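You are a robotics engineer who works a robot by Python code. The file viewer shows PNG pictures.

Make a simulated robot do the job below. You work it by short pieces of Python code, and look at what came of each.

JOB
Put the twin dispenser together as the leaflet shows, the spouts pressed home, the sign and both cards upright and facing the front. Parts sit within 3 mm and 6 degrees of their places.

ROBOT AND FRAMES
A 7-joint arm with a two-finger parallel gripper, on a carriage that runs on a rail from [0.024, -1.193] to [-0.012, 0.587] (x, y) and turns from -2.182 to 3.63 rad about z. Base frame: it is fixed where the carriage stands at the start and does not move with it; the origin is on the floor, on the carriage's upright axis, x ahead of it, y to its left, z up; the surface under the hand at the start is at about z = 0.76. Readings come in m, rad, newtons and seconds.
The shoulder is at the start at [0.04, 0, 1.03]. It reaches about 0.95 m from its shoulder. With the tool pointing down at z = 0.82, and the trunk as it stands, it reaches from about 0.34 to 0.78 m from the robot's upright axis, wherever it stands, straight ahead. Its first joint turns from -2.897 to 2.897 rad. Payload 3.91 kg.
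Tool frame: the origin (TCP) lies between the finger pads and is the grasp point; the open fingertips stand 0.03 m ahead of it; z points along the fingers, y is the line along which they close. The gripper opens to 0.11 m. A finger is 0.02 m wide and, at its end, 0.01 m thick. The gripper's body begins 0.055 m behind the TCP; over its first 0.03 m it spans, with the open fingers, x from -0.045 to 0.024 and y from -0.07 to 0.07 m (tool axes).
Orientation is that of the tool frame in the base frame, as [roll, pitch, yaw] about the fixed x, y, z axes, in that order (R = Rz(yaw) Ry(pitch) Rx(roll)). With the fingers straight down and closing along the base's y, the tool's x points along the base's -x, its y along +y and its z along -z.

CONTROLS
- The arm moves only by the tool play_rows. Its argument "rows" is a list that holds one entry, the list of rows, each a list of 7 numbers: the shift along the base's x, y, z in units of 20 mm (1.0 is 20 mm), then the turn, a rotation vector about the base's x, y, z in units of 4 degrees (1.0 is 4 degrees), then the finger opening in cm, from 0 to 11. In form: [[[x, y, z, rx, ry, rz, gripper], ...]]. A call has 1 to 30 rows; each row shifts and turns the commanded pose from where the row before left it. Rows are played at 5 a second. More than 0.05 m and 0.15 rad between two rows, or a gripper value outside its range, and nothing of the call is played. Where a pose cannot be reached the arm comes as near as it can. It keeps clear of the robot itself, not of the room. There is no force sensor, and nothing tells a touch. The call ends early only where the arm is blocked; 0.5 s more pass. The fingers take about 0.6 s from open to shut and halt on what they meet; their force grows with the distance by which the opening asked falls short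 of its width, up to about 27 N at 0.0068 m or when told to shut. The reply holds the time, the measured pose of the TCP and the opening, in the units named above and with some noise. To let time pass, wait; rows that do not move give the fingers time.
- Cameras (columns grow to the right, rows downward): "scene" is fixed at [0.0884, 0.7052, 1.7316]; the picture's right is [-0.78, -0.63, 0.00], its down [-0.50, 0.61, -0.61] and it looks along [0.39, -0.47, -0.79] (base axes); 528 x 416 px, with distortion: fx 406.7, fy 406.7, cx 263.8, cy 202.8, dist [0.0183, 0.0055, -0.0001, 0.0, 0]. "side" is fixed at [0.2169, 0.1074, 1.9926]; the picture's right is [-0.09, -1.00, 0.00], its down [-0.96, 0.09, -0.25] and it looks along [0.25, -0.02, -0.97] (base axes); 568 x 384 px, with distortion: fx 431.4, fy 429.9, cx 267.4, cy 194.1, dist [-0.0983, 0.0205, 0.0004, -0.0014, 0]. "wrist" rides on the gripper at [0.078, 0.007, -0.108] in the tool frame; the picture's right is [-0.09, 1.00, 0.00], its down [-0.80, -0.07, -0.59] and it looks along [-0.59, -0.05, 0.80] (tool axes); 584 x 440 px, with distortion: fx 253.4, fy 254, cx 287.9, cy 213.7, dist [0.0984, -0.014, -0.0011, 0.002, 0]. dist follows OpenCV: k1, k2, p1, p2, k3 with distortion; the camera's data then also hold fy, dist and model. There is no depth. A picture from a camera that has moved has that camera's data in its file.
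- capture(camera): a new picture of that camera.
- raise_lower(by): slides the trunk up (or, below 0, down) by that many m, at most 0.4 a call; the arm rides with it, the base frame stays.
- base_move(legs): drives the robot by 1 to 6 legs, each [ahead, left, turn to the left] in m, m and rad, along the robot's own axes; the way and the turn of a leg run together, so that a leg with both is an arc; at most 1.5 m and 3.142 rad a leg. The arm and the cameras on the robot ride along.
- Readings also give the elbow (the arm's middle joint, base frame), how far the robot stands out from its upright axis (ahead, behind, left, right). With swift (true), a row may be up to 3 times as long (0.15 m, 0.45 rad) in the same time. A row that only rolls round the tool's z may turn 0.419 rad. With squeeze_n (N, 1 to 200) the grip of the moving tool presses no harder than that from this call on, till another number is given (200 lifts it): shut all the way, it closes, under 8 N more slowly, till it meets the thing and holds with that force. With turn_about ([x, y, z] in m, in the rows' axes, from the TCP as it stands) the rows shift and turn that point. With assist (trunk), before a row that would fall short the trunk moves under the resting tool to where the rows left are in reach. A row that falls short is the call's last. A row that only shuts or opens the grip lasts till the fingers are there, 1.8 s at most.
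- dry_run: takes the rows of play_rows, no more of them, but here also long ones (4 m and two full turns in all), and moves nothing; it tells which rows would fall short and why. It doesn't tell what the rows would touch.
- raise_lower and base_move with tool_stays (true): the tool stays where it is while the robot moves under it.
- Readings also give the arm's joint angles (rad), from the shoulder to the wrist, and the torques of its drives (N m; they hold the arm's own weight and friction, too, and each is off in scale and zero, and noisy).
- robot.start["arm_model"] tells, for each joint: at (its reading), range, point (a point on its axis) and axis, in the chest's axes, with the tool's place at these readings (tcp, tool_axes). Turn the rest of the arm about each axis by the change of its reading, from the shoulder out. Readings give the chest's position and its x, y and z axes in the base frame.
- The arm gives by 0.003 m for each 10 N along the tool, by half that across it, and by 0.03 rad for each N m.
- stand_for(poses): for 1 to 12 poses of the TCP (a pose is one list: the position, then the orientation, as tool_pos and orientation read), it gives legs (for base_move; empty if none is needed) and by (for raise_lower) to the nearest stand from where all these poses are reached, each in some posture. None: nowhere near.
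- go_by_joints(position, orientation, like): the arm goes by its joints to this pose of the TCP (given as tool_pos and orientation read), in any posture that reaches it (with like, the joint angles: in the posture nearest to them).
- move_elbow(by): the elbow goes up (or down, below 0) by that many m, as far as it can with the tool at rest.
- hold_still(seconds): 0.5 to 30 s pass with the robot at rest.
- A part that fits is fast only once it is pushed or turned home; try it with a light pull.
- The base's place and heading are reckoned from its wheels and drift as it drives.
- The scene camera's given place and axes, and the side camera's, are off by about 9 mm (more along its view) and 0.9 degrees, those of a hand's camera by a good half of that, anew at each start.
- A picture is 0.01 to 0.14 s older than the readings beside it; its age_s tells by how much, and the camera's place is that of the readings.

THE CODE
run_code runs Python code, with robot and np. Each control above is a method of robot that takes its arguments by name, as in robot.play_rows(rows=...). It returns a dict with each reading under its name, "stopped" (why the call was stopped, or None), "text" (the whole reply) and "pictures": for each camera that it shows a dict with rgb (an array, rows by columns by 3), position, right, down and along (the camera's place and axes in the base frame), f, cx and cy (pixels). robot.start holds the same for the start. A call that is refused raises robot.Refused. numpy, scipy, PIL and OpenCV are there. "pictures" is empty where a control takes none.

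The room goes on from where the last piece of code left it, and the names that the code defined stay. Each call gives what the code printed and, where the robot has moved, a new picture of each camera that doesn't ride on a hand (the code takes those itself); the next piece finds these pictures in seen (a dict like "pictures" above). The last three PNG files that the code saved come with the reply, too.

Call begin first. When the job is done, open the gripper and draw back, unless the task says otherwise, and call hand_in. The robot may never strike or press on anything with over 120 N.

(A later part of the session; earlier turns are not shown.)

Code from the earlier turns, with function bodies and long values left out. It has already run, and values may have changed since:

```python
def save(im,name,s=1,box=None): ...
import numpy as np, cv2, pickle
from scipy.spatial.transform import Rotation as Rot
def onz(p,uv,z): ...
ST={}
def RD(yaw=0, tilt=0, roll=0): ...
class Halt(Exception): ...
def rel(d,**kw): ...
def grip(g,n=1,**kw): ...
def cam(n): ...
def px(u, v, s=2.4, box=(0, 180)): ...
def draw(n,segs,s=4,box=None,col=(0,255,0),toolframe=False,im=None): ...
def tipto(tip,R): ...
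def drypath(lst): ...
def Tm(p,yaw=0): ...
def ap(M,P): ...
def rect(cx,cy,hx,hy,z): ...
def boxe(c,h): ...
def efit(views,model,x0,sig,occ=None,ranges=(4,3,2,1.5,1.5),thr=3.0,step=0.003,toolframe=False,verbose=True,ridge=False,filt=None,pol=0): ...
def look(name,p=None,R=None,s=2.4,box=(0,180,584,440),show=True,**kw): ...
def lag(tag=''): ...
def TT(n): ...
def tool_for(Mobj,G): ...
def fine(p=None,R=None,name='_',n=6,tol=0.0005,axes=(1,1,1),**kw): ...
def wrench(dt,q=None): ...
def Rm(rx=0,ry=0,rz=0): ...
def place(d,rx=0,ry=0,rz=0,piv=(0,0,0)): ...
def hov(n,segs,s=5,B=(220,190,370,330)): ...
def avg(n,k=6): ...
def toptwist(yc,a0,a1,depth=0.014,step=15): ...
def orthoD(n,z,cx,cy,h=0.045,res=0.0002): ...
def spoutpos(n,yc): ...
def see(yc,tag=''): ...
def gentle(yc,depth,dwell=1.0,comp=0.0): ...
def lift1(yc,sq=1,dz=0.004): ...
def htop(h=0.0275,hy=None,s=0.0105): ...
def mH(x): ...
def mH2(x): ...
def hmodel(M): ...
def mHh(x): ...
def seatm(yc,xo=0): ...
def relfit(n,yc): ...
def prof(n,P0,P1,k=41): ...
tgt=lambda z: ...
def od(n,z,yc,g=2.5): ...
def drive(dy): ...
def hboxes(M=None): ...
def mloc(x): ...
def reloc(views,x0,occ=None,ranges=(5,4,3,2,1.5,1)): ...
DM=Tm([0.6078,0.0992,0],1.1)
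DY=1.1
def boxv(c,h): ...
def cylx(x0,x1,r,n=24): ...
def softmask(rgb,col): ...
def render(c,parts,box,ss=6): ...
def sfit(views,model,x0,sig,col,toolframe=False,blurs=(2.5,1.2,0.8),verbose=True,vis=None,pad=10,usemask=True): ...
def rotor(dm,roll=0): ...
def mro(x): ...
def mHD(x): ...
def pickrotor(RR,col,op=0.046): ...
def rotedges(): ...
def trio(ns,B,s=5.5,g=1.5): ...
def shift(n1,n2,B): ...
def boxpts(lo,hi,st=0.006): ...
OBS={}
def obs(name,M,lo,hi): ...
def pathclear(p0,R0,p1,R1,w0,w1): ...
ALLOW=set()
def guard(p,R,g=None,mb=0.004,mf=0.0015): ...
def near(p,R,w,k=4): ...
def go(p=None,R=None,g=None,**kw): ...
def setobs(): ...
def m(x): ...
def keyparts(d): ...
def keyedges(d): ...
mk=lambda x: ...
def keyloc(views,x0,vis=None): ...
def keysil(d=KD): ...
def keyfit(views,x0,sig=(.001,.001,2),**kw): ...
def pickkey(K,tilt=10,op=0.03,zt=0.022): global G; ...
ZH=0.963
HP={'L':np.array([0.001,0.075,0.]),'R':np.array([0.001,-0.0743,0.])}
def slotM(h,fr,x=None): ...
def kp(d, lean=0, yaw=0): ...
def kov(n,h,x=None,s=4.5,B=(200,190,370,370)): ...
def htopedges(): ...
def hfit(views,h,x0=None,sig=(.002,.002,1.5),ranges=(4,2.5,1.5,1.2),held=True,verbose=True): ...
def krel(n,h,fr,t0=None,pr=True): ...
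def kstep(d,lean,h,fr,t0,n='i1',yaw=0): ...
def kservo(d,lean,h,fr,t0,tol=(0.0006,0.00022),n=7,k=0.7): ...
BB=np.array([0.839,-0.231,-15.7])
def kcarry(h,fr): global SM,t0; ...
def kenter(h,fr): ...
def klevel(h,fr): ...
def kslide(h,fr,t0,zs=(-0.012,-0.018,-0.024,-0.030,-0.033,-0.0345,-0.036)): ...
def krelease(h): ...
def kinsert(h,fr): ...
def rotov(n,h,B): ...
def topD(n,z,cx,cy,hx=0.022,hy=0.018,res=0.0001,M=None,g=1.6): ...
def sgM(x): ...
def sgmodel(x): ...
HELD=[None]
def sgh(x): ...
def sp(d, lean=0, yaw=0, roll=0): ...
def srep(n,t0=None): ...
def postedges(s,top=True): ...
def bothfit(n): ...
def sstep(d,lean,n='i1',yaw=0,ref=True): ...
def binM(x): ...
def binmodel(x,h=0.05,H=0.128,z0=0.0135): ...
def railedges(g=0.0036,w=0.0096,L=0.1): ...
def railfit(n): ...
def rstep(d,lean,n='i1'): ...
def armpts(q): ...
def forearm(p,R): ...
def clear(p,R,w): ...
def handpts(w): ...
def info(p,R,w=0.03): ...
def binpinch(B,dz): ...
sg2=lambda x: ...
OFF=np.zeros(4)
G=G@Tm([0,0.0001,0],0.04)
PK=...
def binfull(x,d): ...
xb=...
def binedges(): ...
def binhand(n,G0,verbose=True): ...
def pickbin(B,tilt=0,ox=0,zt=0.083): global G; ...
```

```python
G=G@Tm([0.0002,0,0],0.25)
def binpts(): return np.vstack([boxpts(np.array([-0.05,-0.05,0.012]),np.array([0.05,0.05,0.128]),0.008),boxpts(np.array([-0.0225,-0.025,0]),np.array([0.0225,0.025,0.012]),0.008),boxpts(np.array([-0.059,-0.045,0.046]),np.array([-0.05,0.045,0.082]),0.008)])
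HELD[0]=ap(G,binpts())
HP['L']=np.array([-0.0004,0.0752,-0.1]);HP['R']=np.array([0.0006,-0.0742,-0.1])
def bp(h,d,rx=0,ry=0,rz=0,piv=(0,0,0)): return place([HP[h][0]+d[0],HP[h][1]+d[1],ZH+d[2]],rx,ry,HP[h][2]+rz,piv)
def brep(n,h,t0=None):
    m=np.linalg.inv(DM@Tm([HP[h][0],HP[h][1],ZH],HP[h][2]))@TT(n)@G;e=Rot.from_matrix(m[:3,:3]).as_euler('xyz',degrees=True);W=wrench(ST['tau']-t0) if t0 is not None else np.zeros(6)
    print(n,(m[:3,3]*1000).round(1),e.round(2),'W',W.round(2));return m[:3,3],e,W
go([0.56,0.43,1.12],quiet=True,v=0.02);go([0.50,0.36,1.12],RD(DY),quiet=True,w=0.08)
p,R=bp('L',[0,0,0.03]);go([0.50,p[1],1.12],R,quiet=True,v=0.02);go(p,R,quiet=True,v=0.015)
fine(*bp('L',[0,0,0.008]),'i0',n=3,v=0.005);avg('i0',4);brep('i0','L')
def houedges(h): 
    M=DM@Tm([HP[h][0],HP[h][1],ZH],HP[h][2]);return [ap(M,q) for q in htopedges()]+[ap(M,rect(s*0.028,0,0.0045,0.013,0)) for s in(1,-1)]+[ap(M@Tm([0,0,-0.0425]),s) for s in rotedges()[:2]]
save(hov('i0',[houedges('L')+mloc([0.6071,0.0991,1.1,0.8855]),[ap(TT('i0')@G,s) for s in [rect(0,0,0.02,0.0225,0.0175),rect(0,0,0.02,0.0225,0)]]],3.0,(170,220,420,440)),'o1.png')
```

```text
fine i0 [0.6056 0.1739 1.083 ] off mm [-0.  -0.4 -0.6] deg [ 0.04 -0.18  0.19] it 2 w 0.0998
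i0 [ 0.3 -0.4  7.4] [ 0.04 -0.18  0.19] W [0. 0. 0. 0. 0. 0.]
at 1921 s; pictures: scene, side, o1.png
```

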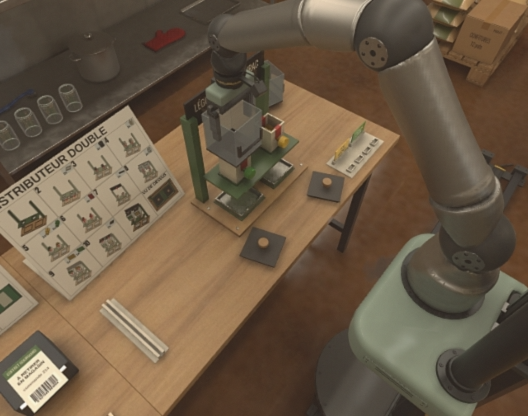

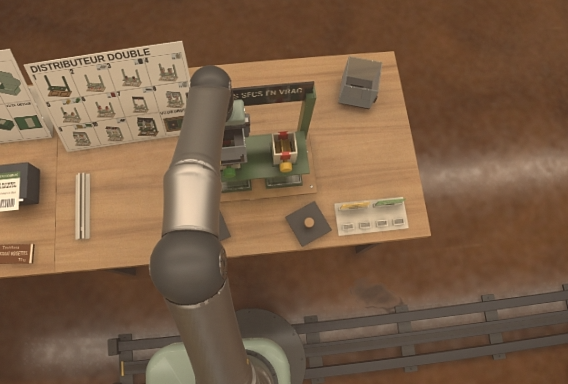

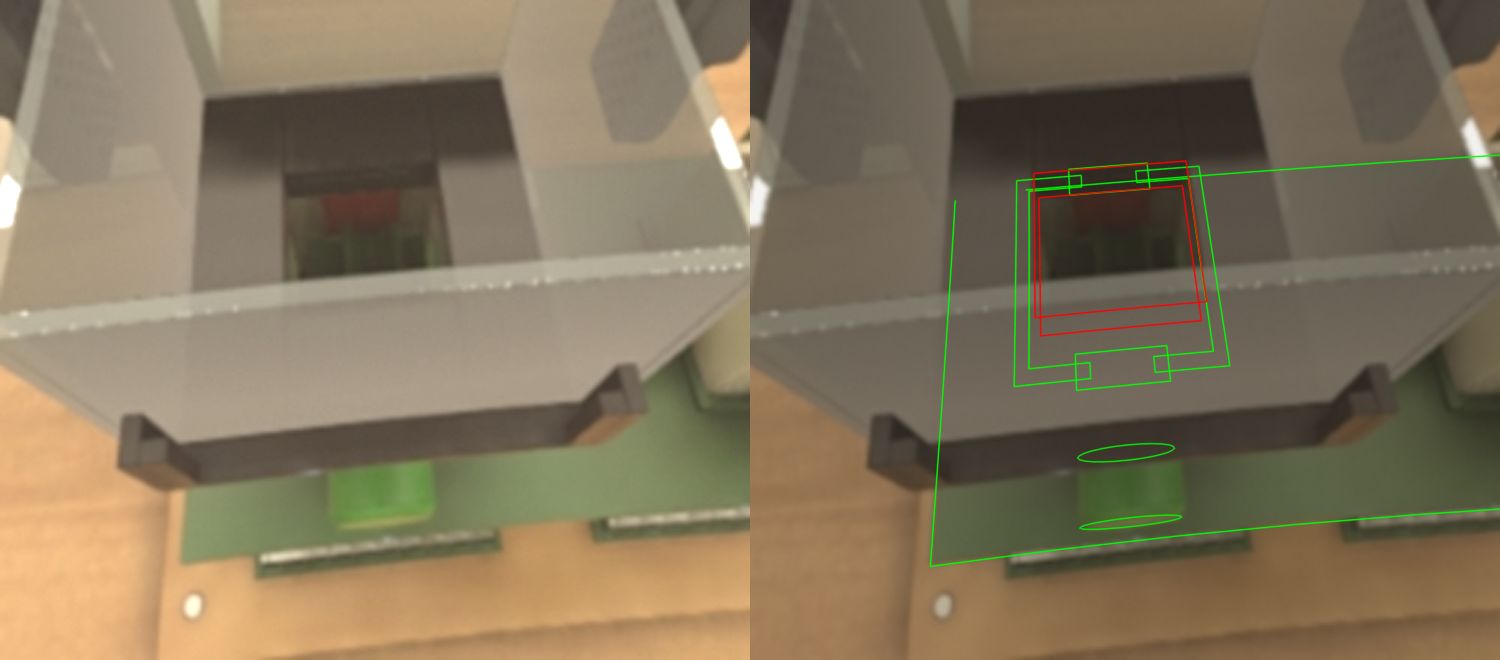

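```python
ALLOW.update({'h:houL','h:houR'});t0=ST['tau'].copy()
def bdown(h,zs,off=(0,0),fmax=3.0):
    for z in zs:
        look('i1',*bp(h,[off[0],off[1],z]),show=False,v=0.003);c,e,W=brep('i1',h,t0)
        if W[2]>fmax or c[2]-z>0.0025: print('contact');return c
    return c
c=bdown('L',(0.004,0.0015,-0.001,-0.003,-0.006,-0.009,-0.011,-0.0125,-0.014),(0,0.0002))
```

```text
i1 [0.4 0.3 3.3] [ 0.08 -0.2   0.16] W [-0.76 -0.12  0.15 -0.01 -0.13 -0.02]
i1 [-0.8 -0.4  0.7] [ 0.11 -0.2   0.13] W [-1.38 -0.32  0.1   0.09 -0.26  0.01]
i1 [-0.6 -0.4 -0.7] [-0.12 -0.22  0.16] W [-0.59 -0.87  4.16  0.   -0.25  0.03]
contact
at 1924 s; pictures: scene, side
```

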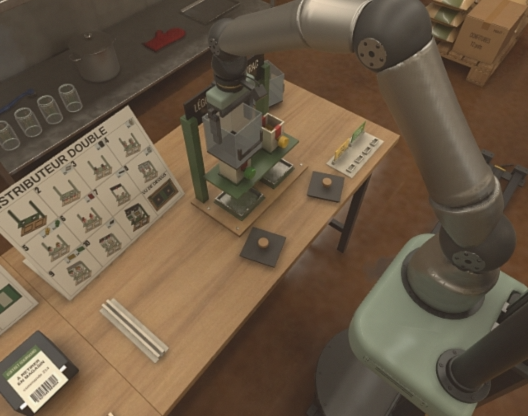

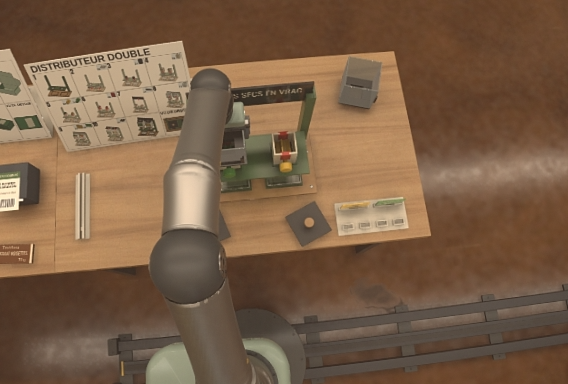

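```python
def bseq(h,seq,fmax=3.0):
    for d,ry in seq:
        look('i1',*bp(h,d,0,ry,0,(-0.0225,0,0)),show=False,v=0.003,w=0.03);m=np.linalg.inv(DM@Tm([HP[h][0],HP[h][1],ZH],HP[h][2]))@TT('i1')@G
        f=ap(m,[-0.0225,0,0])+[0.0225,0,0];r=ap(m,[0.0225,0,0])-[0.0225,0,0];W=wrench(ST['tau']-t0);e=Rot.from_matrix(m[:3,:3]).as_euler('xyz',degrees=True)
        print('front',(f*1000).round(1),'rear',(r*1000).round(1),e.round(2),'W',W.round(2))
        if W[2]>fmax: print('contact');return False
    return True
look('i1',*bp('L',[0,0.0002,0.004]),show=False,v=0.003)
ok=bseq('L',[([0.0025,0.0003,0.004],-6),([0.0025,0.0003,0.001],-6),([0.0025,0.0003,-0.0015],-6),([0.0022,0.0003,-0.0033],-6),([0.0008,0.0003,-0.0035],-6),([0.0003,0.0003,-0.0035],-4.5),([0.0003,0.0003,-0.0035],-2.5),([0.0003,0.0003,-0.004],-1)])
```

```text
front [2.4 0.8 3. ] rear [2.1 0.8 7.6] [ 0.03 -5.9   0.08] W [-2.75 -0.37  2.18  0.07 -0.36 -0.01]
front [1.3 1.  0.2] rear [1.  1.1 4.9] [ 0.03 -5.92  0.13] W [-3.7  -0.63  3.83  0.1  -0.43  0.04]
contact
at 1928 s; pictures: scene, side
```

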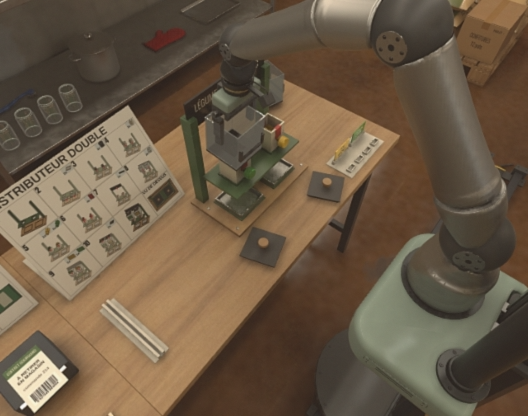

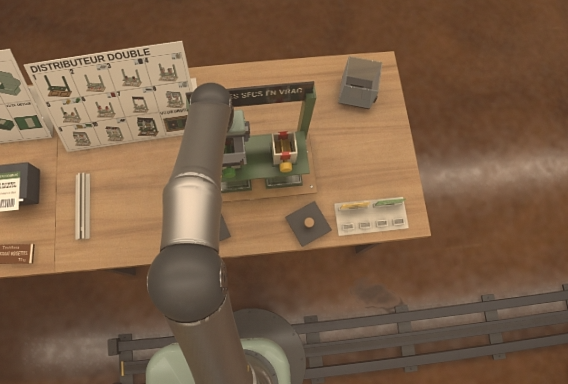

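```python
PV=np.array([-0.0225,-0.025,0])
def bstep(h,d,rx,ry,n='i1'):
    look(n,*bp(h,np.array(d)+OFF[:3],rx,ry,0,PV),show=False,v=0.003,w=0.03);m=np.linalg.inv(DM@Tm([HP[h][0],HP[h][1],ZH],HP[h][2]))@TT(n)@G
    C=np.array([PV,PV*[1,-1,1],PV*[-1,1,1]]);c=ap(m,C)-C;W=wrench(ST['tau']-t0);e=Rot.from_matrix(m[:3,:3]).as_euler('xyz',degrees=True)
    print('lead',(c[0]*1000).round(1),'z others',(c[1:,2]*1000).round(1),e.round(2),'W',W.round(2));return c[0],W
OFF=np.zeros(4);OFF[1]=-0.0003
bstep('L',[0.002,0.0015,0.008],4,-6);bstep('L',[0.002,0.0015,0.005],4,-6);bstep('L',[0.002,0.0015,0.003],4,-6);t0=ST['tau'].copy()
def bins(h):
    for d,rx,ry in(([0.002,0.0015,0.0005],4,-6),([0.002,0.0015,-0.0015],4,-6),([0.0015,0.0005,-0.0025],4,-6),([0.001,0.0,-0.0028],4,-6),([0.001,0.0,-0.003],2,-6),([0.0006,0.0,-0.0035],0,-6),([0.0002,0,-0.0037],0,-4.5),([0.0002,0,-0.004],0,-2.5),([0.0002,0,-0.005],0,-1),([0.0002,0,-0.007],0,0)):
        c,W=bstep(h,d,rx,ry)
        if W[2]>3.5 or c[2]-d[2]-OFF[2]>0.0025: print('contact');return False
        er=np.array(d[:2])-c[:2];OFF[:2]+=np.clip(0.4*er,-0.0004,0.0004)*(np.abs(er)>0.0006)
    return True
print(bins('L'))
```

```text
lead [1.3 0.8 8.4] z others [11.8 13.3] [ 3.85 -6.28 -0.1 ] W [-4.4  -0.41  1.94 -0.05 -0.66 -0.04]
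lead [0.5 1.7 6.4] z others [ 9.7 11.3] [ 3.81 -6.25 -0.12] W [-3.47 -0.43  1.91 -0.06 -0.49 -0.05]
lead [0.6 0.9 3. ] z others [6.4 8. ] [ 3.83 -6.31 -0.12] W [-2.82 -0.16  1.83 -0.13 -0.34 -0.07]
lead [1.6 0.9 1.5] z others [4.9 6.5] [ 3.84 -6.3  -0.15] W [ 0.66  0.08  0.16 -0.02  0.12  0.01]
lead [ 1.9  0.9 -1.7] z others [1.6 3.2] [ 3.83 -6.29 -0.09] W [-0.48  0.27  0.11 -0.04 -0.14  0.01]
lead [ 1.7  0.1 -2.4] z others [0.9 2.5] [ 3.83 -6.27 -0.1 ] W [-0.91  0.28  0.32 -0.04 -0.2  -0.  ]
lead [ 0.6  1.2 -3.3] z others [0.1 1.6] [ 3.85 -6.29 -0.12] W [-0.66  0.01  1.51 -0.08 -0.13  0.01]
lead [ 0.6  1.  -2. ] z others [0.  2.8] [ 2.28 -6.12 -0.05] W [ 0.27 -0.52  4.61  0.21  0.    0.06]
contact
False
at 1937 s; pictures: scene, side
```

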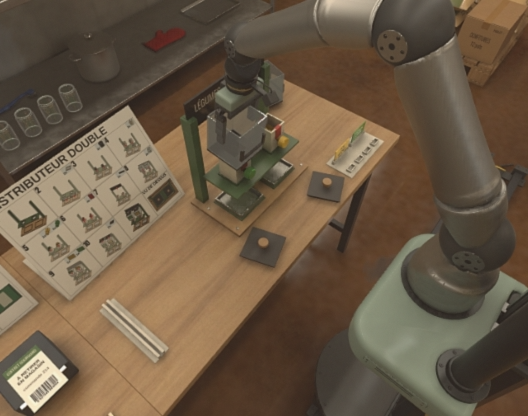

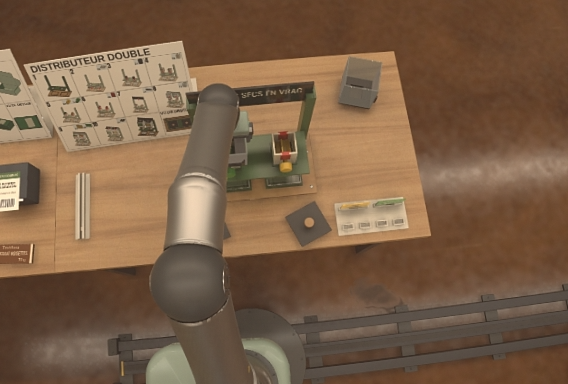

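```python
print(OFF)
c,W=bstep('L',[0.001,0.0,-0.002],3.5,-6)
for i in range(5):
    if -0.0009<c[1]<0.0001: break
    OFF[1]+=0.6*(-0.0004-c[1]);c,W=bstep('L',[0.001,0.0,-0.002],3.5,-6)
def bins2(h,y=-0.0003):
    for d,rx,ry in(([0.001,0.0,-0.003],2,-6),([0.0006,0.0,-0.0035],0,-6),([0.0002,0,-0.0037],0,-4.5),([0.0002,0,-0.004],0,-2.5),([0.0002,0,-0.005],0,-1),([0.0002,0,-0.007],0,0)):
        c,W=bstep(h,d,rx,ry)
        if W[2]>3.5 or c[2]-d[2]-OFF[2]>0.0025: print('contact');return False
        er=np.array([d[0],y])-c[:2];OFF[:2]+=np.clip(0.4*er,-0.0004,0.0004)*(np.abs(er)>0.0006)
    return True
print(bins2('L'))
```

```text
[ 0.     -0.0002  0.      0.    ]
lead [ 0.4  0.8 -2.4] z others [0.7 2.4] [ 3.61 -6.1  -0.2 ] W [-0.14 -0.13 -0.13  0.02 -0.03  0.05]
lead [ 0.4  0.7 -2.3] z others [0.8 2.4] [ 3.61 -6.11 -0.2 ] W [-0.38 -0.14  0.2   0.08 -0.07  0.04]
lead [ 0.3 -0.5 -2.7] z others [0.5 2. ] [ 3.65 -6.03 -0.2 ] W [-0.86  0.52  0.01 -0.01 -0.21  0.02]
lead [ 0.8 -1.1 -3.3] z others [-1.5  1.6] [ 1.99 -6.14 -0.06] W [-0.73  1.16  0.52 -0.03 -0.08 -0.02]
lead [ 0.7  0.4 -3.3] z others [-3.3  1.4] [ 0.07 -6.07  0.02] W [ 0.14 -0.49  0.27  0.19 -0.02  0.05]
lead [ 0.3 -0.  -4. ] z others [-3.9 -0.5] [ 0.18 -4.58  0.01] W [ 0.9  -0.04 -0.54  0.18  0.12  0.04]
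lead [ 0.  -1.4 -4.5] z others [-4.6 -2.6] [-0.05 -2.48  0.  ] W [ 1.72  0.96 -1.05  0.15  0.2   0.04]
lead [-0.4 -1.8 -6.4] z others [-6.4 -5.5] [-0.   -1.06  0.07] W [ 3.34  1.02 -1.34  0.14  0.53  0.02]
lead [-0.1 -0.9 -7.5] z others [-7.4 -7.5] [0.09 0.06 0.08] W [ 3.57  0.4  -2.32  0.17  0.61  0.07]
True
at 1948 s; pictures: scene, side
```

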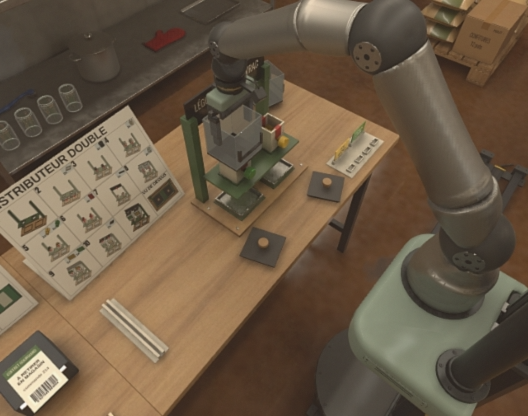

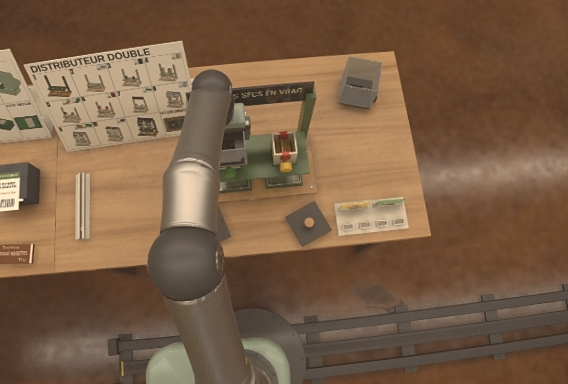

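```python
def bfinish(h,tx,ty):
    global t0
    c,W=bstep(h,[0.0002,0,-0.008],0,0);t0=ST['tau'].copy()
    for z in(-0.009,-0.010,-0.011,-0.0122,-0.0135,-0.015):
        er=np.array([tx,ty])-c[:2];OFF[:2]+=np.clip(0.45*er,-0.0004,0.0004)*(np.abs(er)>0.0004)*(z>-0.012)
        c,W=bstep(h,[0.0002,0,z],0,0)
        if W[2]>3: print('down');break
    return c
c=bfinish('L',0.0004,-0.0002)
```

```text
lead [ 0.2 -1.5 -8. ] z others [-8. -8.] [0.01 0.01 0.1 ] W [ 4.57  0.67 -1.85  0.07  0.73  0.03]
lead [ 0.3 -1.5 -8.9] z others [-8.8 -8.8] [ 0.02 -0.01  0.05] W [-0.13 -0.12  0.06  0.04  0.01  0.04]
lead [ 0.8  0.4 -9.5] z others [-9.6 -9.5] [-0.08 -0.03  0.05] W [-1.31 -0.73 -0.27  0.01 -0.22  0.  ]
lead [ -0.5  -0.5 -11.3] z others [-11.3 -11.3] [-0.02 -0.01 -0.  ] W [-1.42 -0.39 -0.12  0.02 -0.24  0.02]
lead [ -0.1  -0.6 -11.4] z others [-11.4 -11.4] [ 0.   -0.11 -0.  ] W [-1.19 -0.53  1.12  0.05 -0.2  -0.  ]
lead [  0.1  -0.6 -11.4] z others [-11.4 -11.2] [-0.02 -0.22  0.08] W [-1.79 -0.5   4.13  0.1  -0.26  0.01]
down
at 1954 s; pictures: scene, side
```

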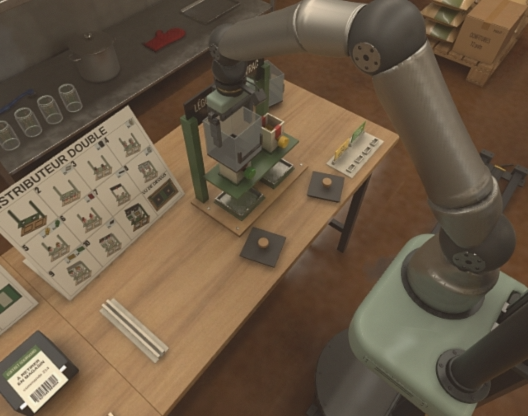

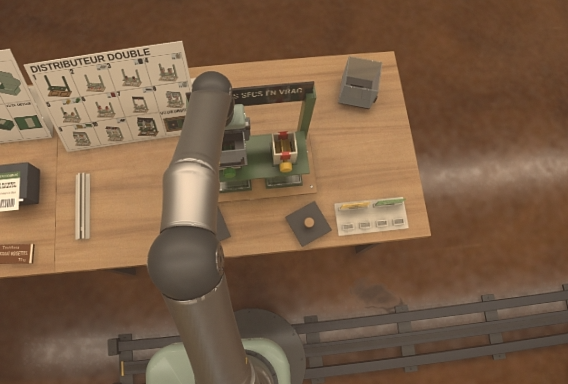

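```python
rel([0,0,0.001],quiet=True);grip(0.11,2);HELD[0]=None;ALLOW.clear()
rel([0,0,0.06],v=0.01,quiet=True)
obs('binL',DM,(-0.051,0.024,0.963),(0.051,0.126,1.080));obs('pokL',DM,(-0.06,0.028,0.996),(-0.05,0.122,1.034))
look('f1',ap(DM,[-0.02,0.075,1.135]),RD(DY,0),show=False);avg('f1',3)
go(ap(DM,[-0.12,0.05,1.14]),RD(DY,10),quiet=True)
look('f2',ap(DM,[-0.12,0.05,1.03]),RD(DY,25),show=False);avg('f2',3)
def mbM(x): return DM@Tm([x[0],x[1],x[3]],x[2])
def mbfit(views,x0): return efit(views,lambda x:[ap(mbM(x),s) for s in binedges()],x0,[.002,.002,1,.002],occ=lambda x:[(mbM(x)@Tm([0,0,0.07]),(0.05,0.05,0.058))],ranges=(3,2,1.5,1),thr=4,step=0.002)
BL=mbfit(['f1','f2'],[0,0.075,0,0.951])
save(np.vstack([draw(n,[ap(mbM(BL),s) for s in binedges()],2.4) for n in('f1','f2')]),'o1.png')
```

```text
grip -> 0.1101
fit [-0.0006  0.0745 -0.1787  0.9516] n [333, 96] med px 0.21
at 1960 s; pictures: scene, side, o1.png
```

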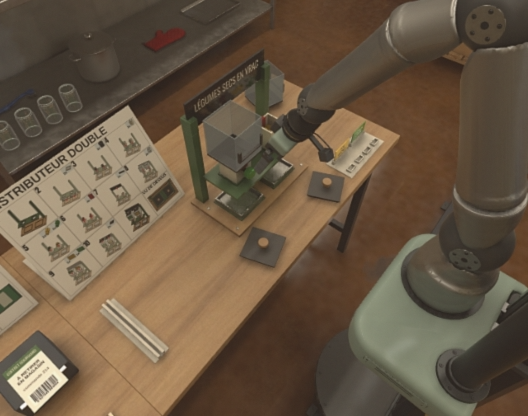

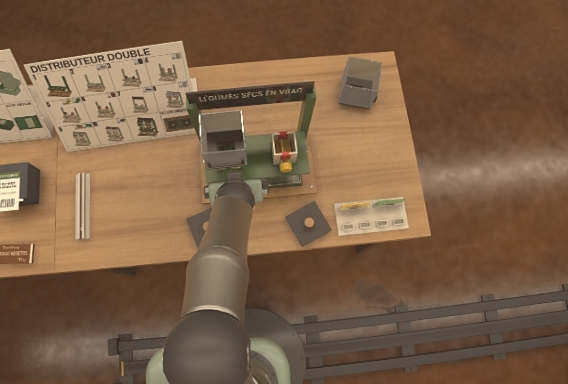

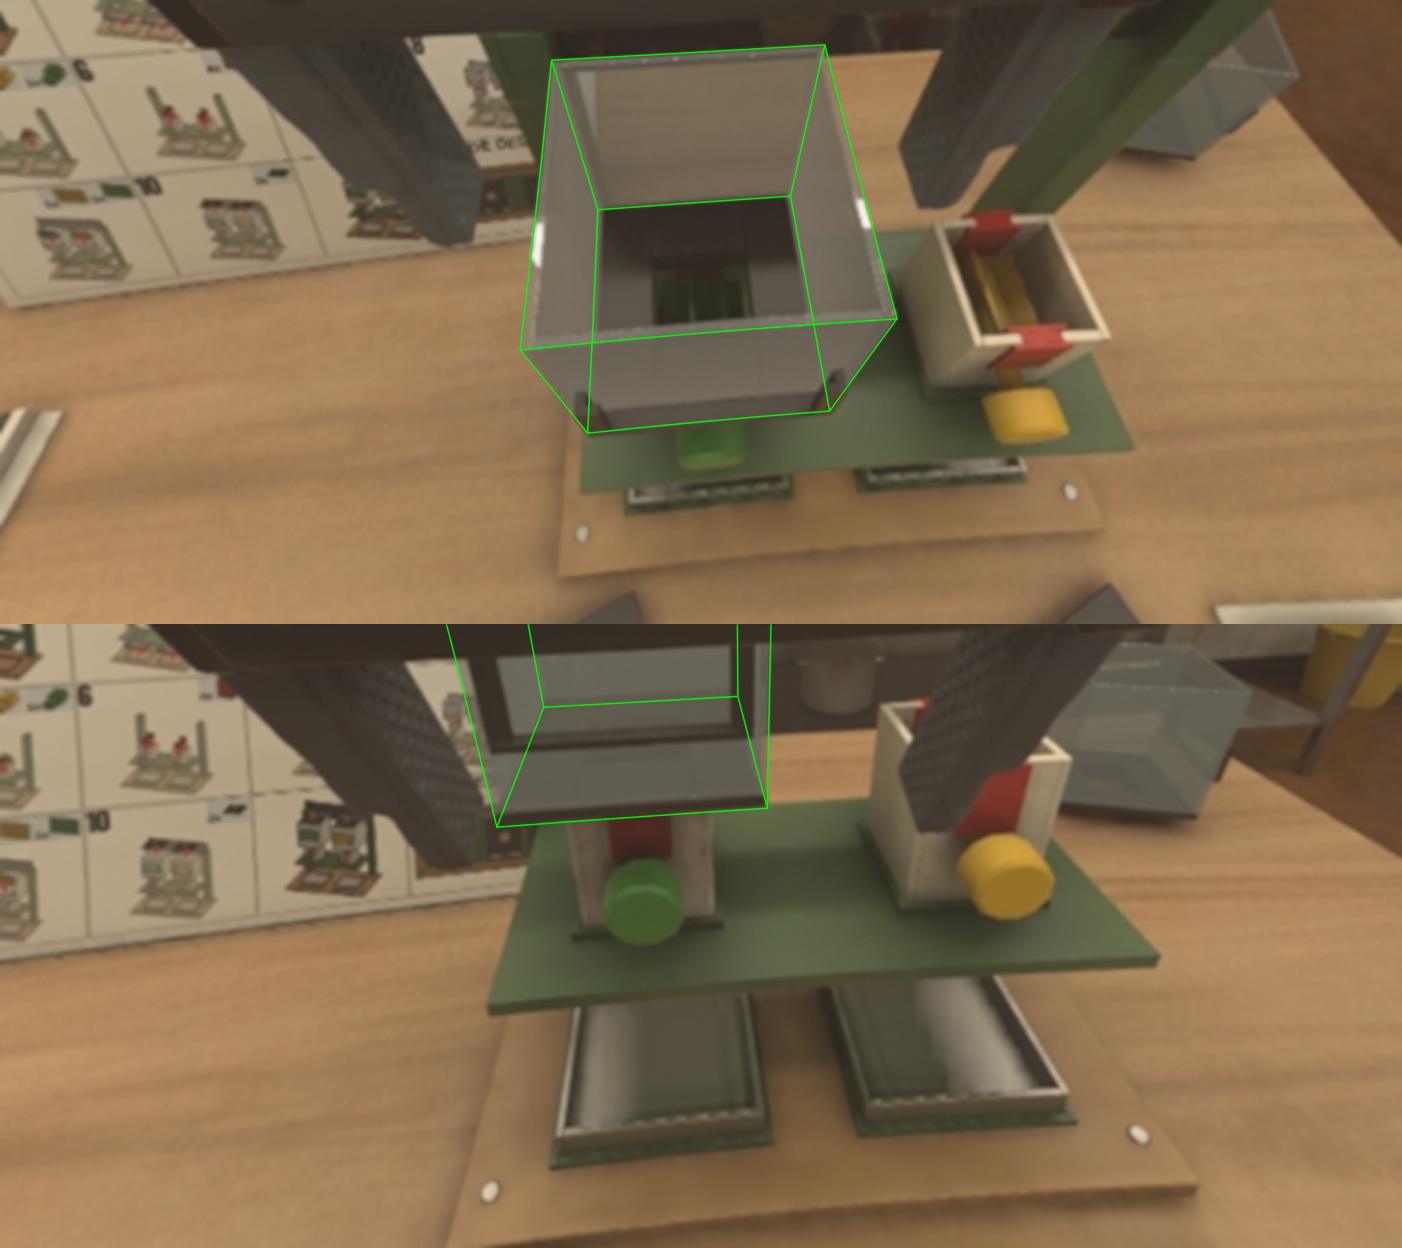

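```python
go([0.46,0.15,1.16],RD(DY),quiet=True)
drive(-0.28)
look('v1',ap(DM,[-0.02,-0.075,1.04]),RD(DY,0),show=False,g=0.08) if False else None
go([0.48,-0.02,1.10],RD(DY),g=0.08,quiet=True)
look('v1',ap(DM,[-0.03,-0.075,1.03]),RD(DY,0),show=False);avg('v1',3)
look('v2',ap(DM,[-0.06,-0.11,1.02]),RD(DY+25,10),show=False);avg('v2',3)
look('v3',ap(DM,[-0.13,-0.02,1.03]),RD(DY,20),show=False);avg('v3',3)
occD=lambda M:[(M@Tm([0,s*0.075,0.924]),(0.033,0.03,0.039)) for s in(1,-1)]+[(M@Tm([-0.05,s*0.075,0.9205]),(0.012,0.016,0.016)) for s in(1,-1)]+[(M@Tm([0,0.075,1.02]),(0.06,0.05,0.06))]
xv=reloc(['v1','v2','v3'],[0.6071,0.0991,1.1,0.886],occ=occD)
for n in('v1','v2'): hfit([n],'R',held=False)
save(draw('v1',mloc(xv),2.4),'o1.png')
```

```text
None [-0.0007, -0.1104, -0.011] [0.0017, -0.1117, 1.1293] [0.9999, -0.013, -0.0001]
fit [0.6075 0.0984 1.1652 0.8856] n [136, 106, 181] med px 0.25
fit [ 0.0017 -0.0747 -0.0102] n [210] med px 0.09
fit [ 0.0014 -0.075  -0.036 ] n [237] med px 0.1
at 1972 s; pictures: scene, side, o1.png
```

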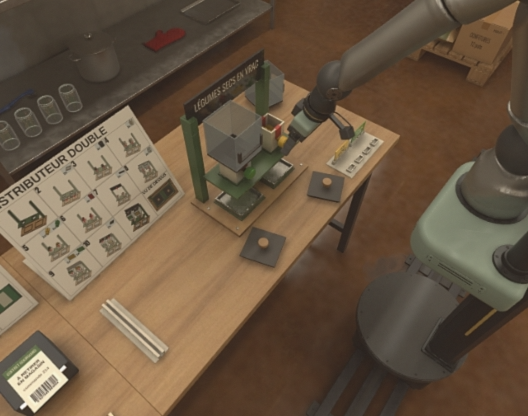

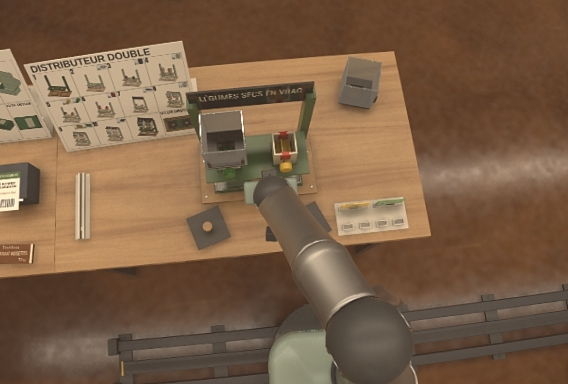

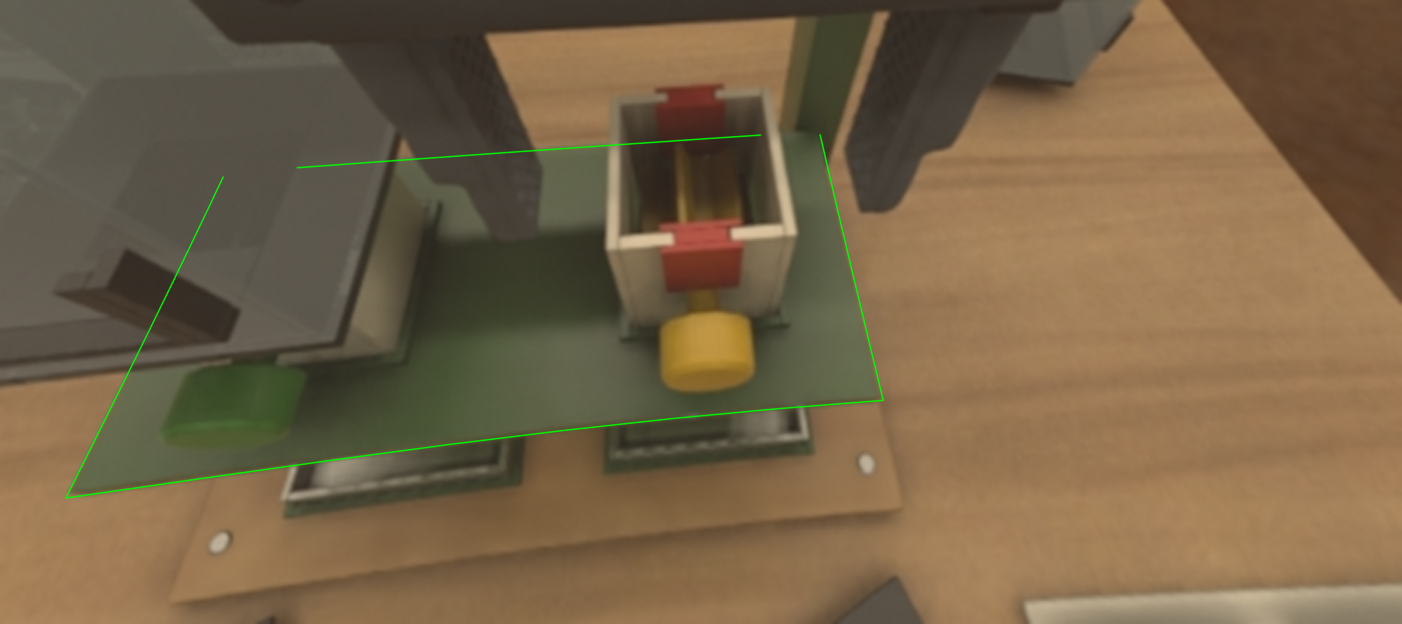

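```python
HP['R']=np.array([0.0014,-0.0749,-0.02])
go([0.50,-0.15,1.05],RD(-15,20),quiet=True,g=0.11);go([0.70,-0.21,1.02],RD(-15.7,25),quiet=True)
look('n1',[0.77,-0.215,0.98],RD(-15.7,25),show=False);avg('n1',3)
BB=efit(['n1'],binmodel,BB,[.002,.002,1],occ=lambda x:[(binM(x)@Tm([0,0,0.07]),(0.05,0.05,0.057))],ranges=(3,2,1.5,1),thr=4)
save(draw('n1',binmodel(BB),2.4),'o2.png')
R=RD(BB[2],25);pp=tipto(ap(binM(BB),[-0.003,0,0.088]),R);info(pp,R,0.11);drypath([(pp+[0,0,0.08],R),(pp,R)])
```

```text
fit [  0.8382  -0.2305 -15.5714] n [205] med px 0.15
[ 0.823 -0.226  0.875] reach 0.707 {'f:binB': -2.3, 'b:binB': 27.9, 'b:postR': 78.1, 'f:table': 83.8}
[1, 2] every row is in reach
at 1977 s; pictures: scene, side, o2.png
```

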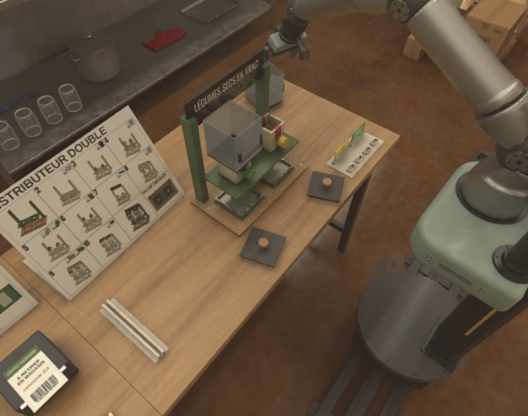

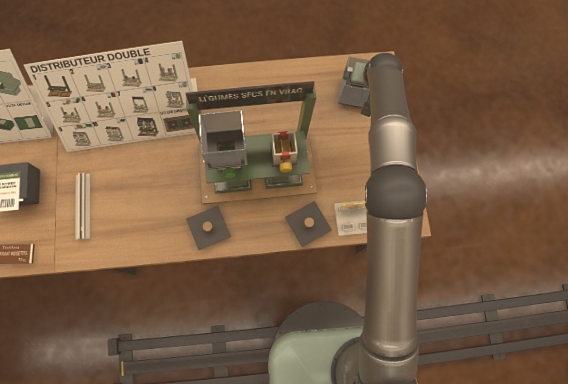

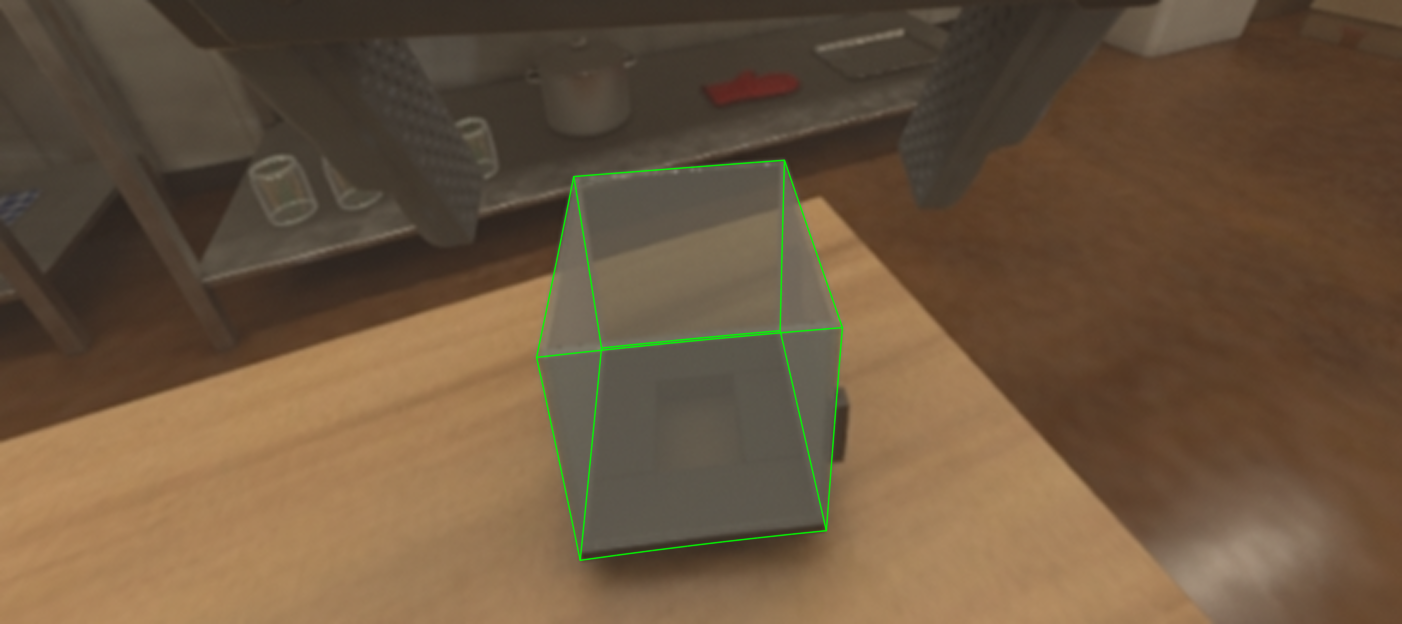

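```python
G2=pickbin(BB,25,0.007,0.088)
OBS.pop('binB');ALLOW.clear()
HELD[0]=ap(G@Tm([0,0,0],90),binpts())
PK=np.array([0.66,-0.25,0.0]);pk,Rk=tool_for(binM(PK),G)
go(pk+[0,0,0.03],Rk,quiet=True,v=0.012)
fine(pk+[0,0,0.008],Rk,'b5',n=2,v=0.005);t0=ST['tau'].copy();ALLOW.add('h:table')
for dz in(0.004,0.002,0.0005,-0.001,-0.002):
    look('b6',pk+[0,0,dz],Rk,show=False,v=0.003);W=wrench(ST['tau']-t0);print(dz,(TT('b6')@G)[:3,3].round(4),W.round(2))
    if W[2]>2.5: break
```

```text
fine g1 [ 0.8332 -0.2273  0.9268] off mm [ 0.5  1.6 -0.4] deg [-0.19  0.02  0.14] it 2 w 0.1103
fit [  0.8389  -0.2296 -15.6005] n [171] med px 0.14
fine g2 [ 0.833  -0.2289  0.8758] off mm [0.3 0.  0.6] deg [-0.16  0.04  0.09] it 1 w 0.1103
grip -> 0.0998
 at [ 0.834  -0.2284  0.8759] off mm [1.3 0.6 0.8] deg [0.07 0.28 0.14] w 0.0998 tau [  0.08 -28.58  -2.1   -7.32   0.    -0.48   0.  ]
G1 [ 0.0443 -0.0009  0.1073] nom [0.0435 0.     0.1068]
fit [-0.0003  0.0002  0.0004 -0.1628 -0.4151] n [189] med px 0.13
fine b5 [ 0.6553 -0.2507  0.8841] off mm [ 0.5 -0.7  0.2] deg [-0.12  0.16 -0.08] it 1 w 0.0998
0.004 [ 0.6598 -0.2511  0.7647] [ 0.37  0.67 -0.28 -0.36  0.18 -0.22]
0.002 [ 0.6598 -0.2499  0.7618] [-0.82  0.59  0.24 -0.31 -0.05 -0.2 ]
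0.0005 [ 0.6596 -0.2505  0.7602] [ 1.35 -0.08 -0.35 -0.05  0.29 -0.05]
-0.001 [ 0.6593 -0.2509  0.7596] [ 1.03  0.79  3.07 -0.58  0.4  -0.35]
at 2002 s; pictures: scene, side, o1.png
```

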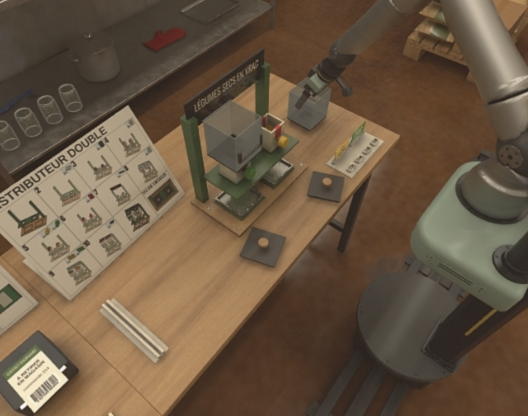

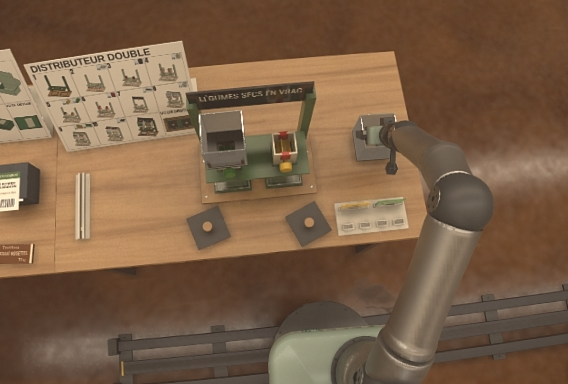

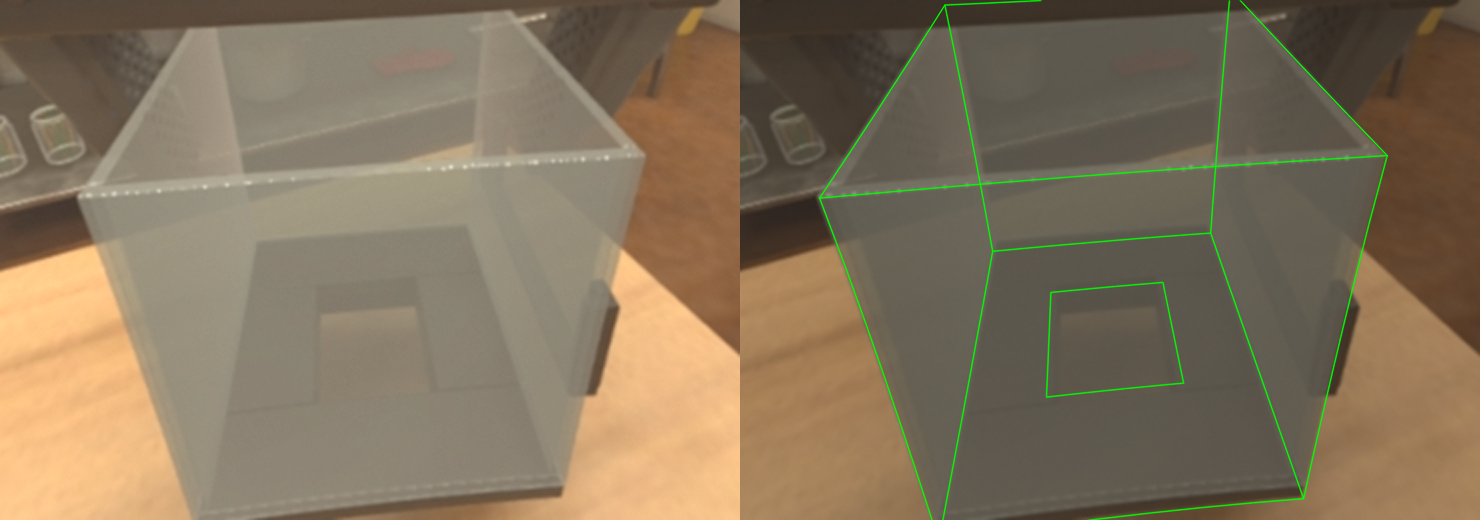

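```python
rel([0,0,0.0007],quiet=True);grip(0.11,2);HELD[0]=None;ALLOW.clear()
rel([0,0,0.07],v=0.01,quiet=True)
obs('binB',binM(PK),(-0.051,-0.051,0),(0.051,0.051,0.129))
go([0.66,-0.25,0.97],RD(30,5),quiet=True)
look('n1',[0.66,-0.27,0.96],RD(90,0),show=False);avg('n1',3)
look('n2',[0.66,-0.31,0.94],RD(90,15),show=False);avg('n2',3)
BB=efit(['n1','n2'],binmodel,[0.6595,-0.2507,90],[.002,.002,1],occ=lambda x:[(binM(x)@Tm([0,0,0.07]),(0.05,0.05,0.057))],ranges=(3,2,1.5,1),thr=4)
G2=pickbin(BB);OBS.pop('binB');ALLOW.clear()
```

```text
grip -> 0.1099
fit [ 0.6597 -0.2496 89.6362] n [215, 239] med px 0.21
fine g1 [ 0.6597 -0.2492  0.9252] off mm [0.  0.4 0.2] deg [ 0.11 -0.12 -0.1 ] it 2 w 0.1099
fit [ 0.6591 -0.249  89.8521] n [190] med px 0.2
fine g2 [ 0.6595 -0.2489  0.8727] off mm [-0.2  0.7 -0.3] deg [ 0.08 -0.11 -0.11] it 1 w 0.1099
grip -> 0.0996
 at [ 0.6595 -0.2489  0.8727] off mm [-0.2  0.7 -0.3] deg [ 0.09 -0.11 -0.11] w 0.0996 tau [ -0.3  -24.6    2.07  -6.07   0.01   0.09   0.01]
G1 [0.0009 0.     0.1127] nom [0.    0.    0.113]
fit [ 0.0006  0.0001 -0.0003  0.3611  0.1746] n [147] med px 0.15
at 2023 s; pictures: scene, side, o1.png
```

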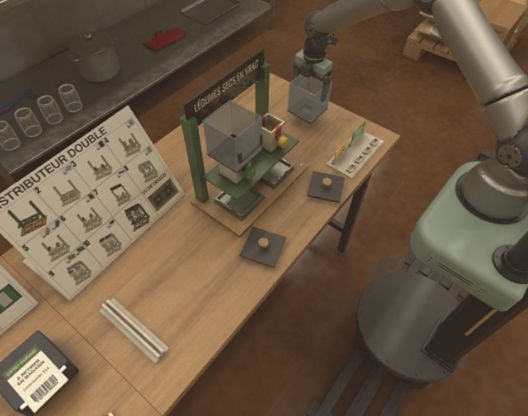

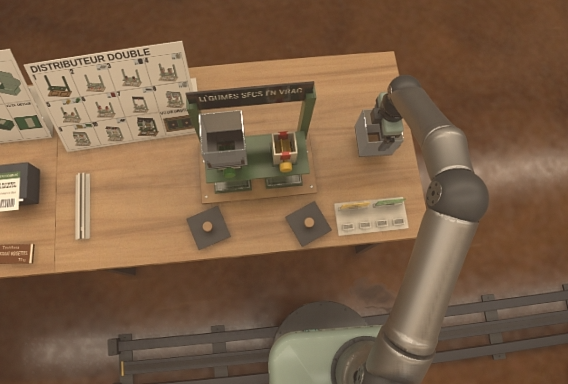

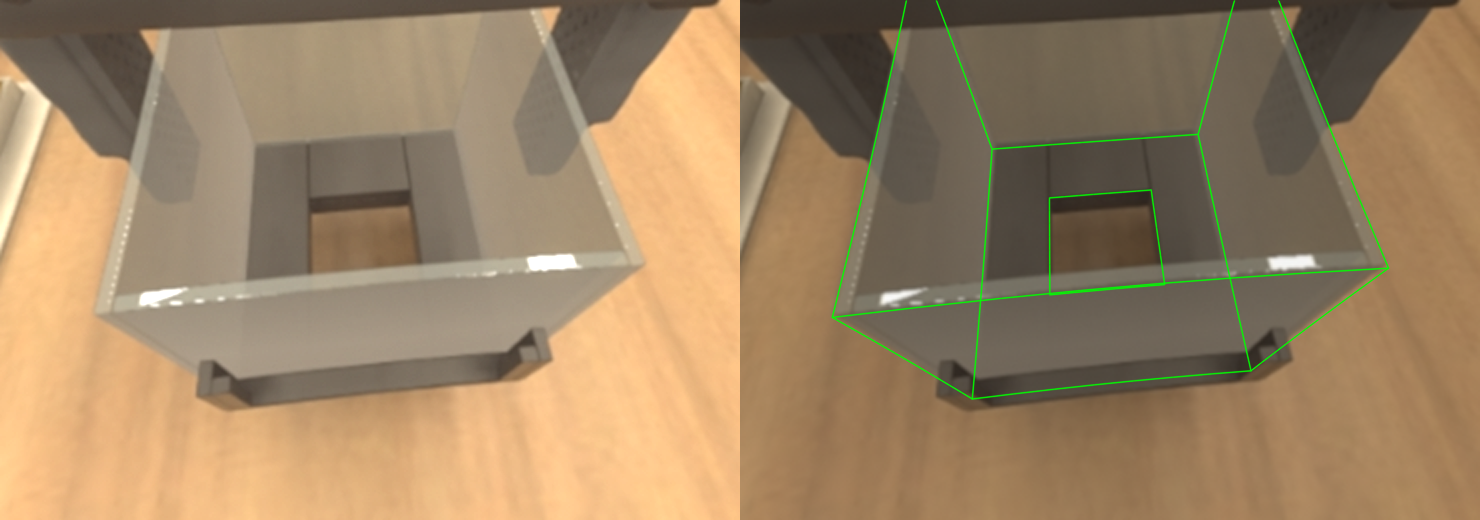

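```python
G=G@Tm([0.0002,0.0002,0],0.2);HELD[0]=ap(G,binpts())
go([0.60,-0.24,1.0],quiet=True,v=0.02);go([0.52,-0.2,1.12],RD(DY),quiet=True,w=0.08,v=0.02)
p,R=bp('R',[0,0,0.03]);go([0.50,p[1],1.12],R,quiet=True,v=0.02);go(p,R,quiet=True,v=0.015)
fine(*bp('R',[0,0,0.012]),'i0',n=2,v=0.005);avg('i0',3);brep('i0','R')
save(hov('i0',[houedges('R')+mloc(xv),[ap(TT('i0')@G,s) for s in [rect(0,0,0.02,0.0225,0.0175),rect(0,0,0.02,0.0225,0)]]],3.0,(170,220,420,440)),'o1.png')
ALLOW.update({'h:houR'});OFF=np.zeros(4);t0=ST['tau'].copy()
for z in(0.009,0.006,0.004,0.003):
    c,W=bstep('R',[0.002,0.0012,z],4,-6);er=np.array([0.002,0.0012])-c[:2];OFF[:2]+=np.clip(0.4*er,-0.0005,0.0005)*(np.abs(er)>0.0006)
t0=ST['tau'].copy()
for d in([0.002,0.0012,0.0005],[0.002,0.001,-0.0012],[0.0015,0.0,-0.002]):
    c,W=bstep('R',d,4,-6)
    if W[2]>3: raise Halt('contact')
for i in range(6):
    if -0.001<c[1]<0.0001: break
    OFF[1]+=0.55*(-0.0004-c[1]);c,W=bstep('R',[0.0012,0.0,-0.002],4,-6)
print(bins2('R'))
```

```text
fine i0 [0.6109 0.0239 1.0874] off mm [-0.5 -0.3 -0.2] deg [ 0.15  0.03 -0.25] it 1 w 0.0996
i0 [-0.5  0.  11.8] [ 0.16  0.03 -0.25] W [0. 0. 0. 0. 0. 0.]
lead [ 1.7  2.  10.2] z others [13.7 14.8] [ 4.02 -5.83  0.02] W [-4.03 -1.09  2.15  0.04 -0.65 -0.08]
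lead [1.3 2.9 7. ] z others [10.4 11.5] [ 3.97 -5.85  0.03] W [-3.14 -0.97  1.62  0.02 -0.49 -0.1 ]
lead [1.5 0.8 5.9] z others [ 9.4 10.5] [ 3.98 -5.82  0.01] W [-3.43 -1.23  1.32  0.08 -0.56 -0.09]
lead [1.4 0.9 4.3] z others [7.8 8.8] [ 4.02 -5.85  0.01] W [-2.29 -0.98  1.47  0.06 -0.33 -0.03]
lead [2.6 1.7 1.4] z others [4.8 5.9] [ 3.98 -5.82  0.01] W [ 0.2   0.26 -0.14 -0.09  0.08 -0.03]
lead [1.9 0.5 0.1] z others [3.6 4.7] [ 4.05 -5.81  0.03] W [-0.81  0.21  0.01 -0.04 -0.15 -0.03]
lead [ 1.6  0.4 -1.3] z others [2.3 3.3] [ 4.1  -5.8   0.02] W [-1.53  0.33 -0.17 -0.04 -0.34 -0.06]
lead [ 1.7  0.4 -1.3] z others [2.3 3.2] [ 4.1  -5.8   0.02] W [-0.85  0.47  0.14 -0.04 -0.19 -0.06]
lead [ 1.6 -0.4 -1.6] z others [1.9 2.9] [ 4.02 -5.79  0.03] W [-2.25  0.32  0.31  0.06 -0.49 -0.09]
lead [ 0.5 -0.2 -2. ] z others [-0.3  2.9] [ 1.98 -6.2  -0.41] W [-0.39 -0.25  2.12 -0.03 -0.03 -0.03]
lead [ 0.3 -0.4 -1.8] z others [-1.5  2.9] [ 0.39 -6.05 -0.24] W [-0.09  0.72  4.47  0.09  0.02 -0.  ]
contact
False
at 2050 s; pictures: scene, side, o1.png
```

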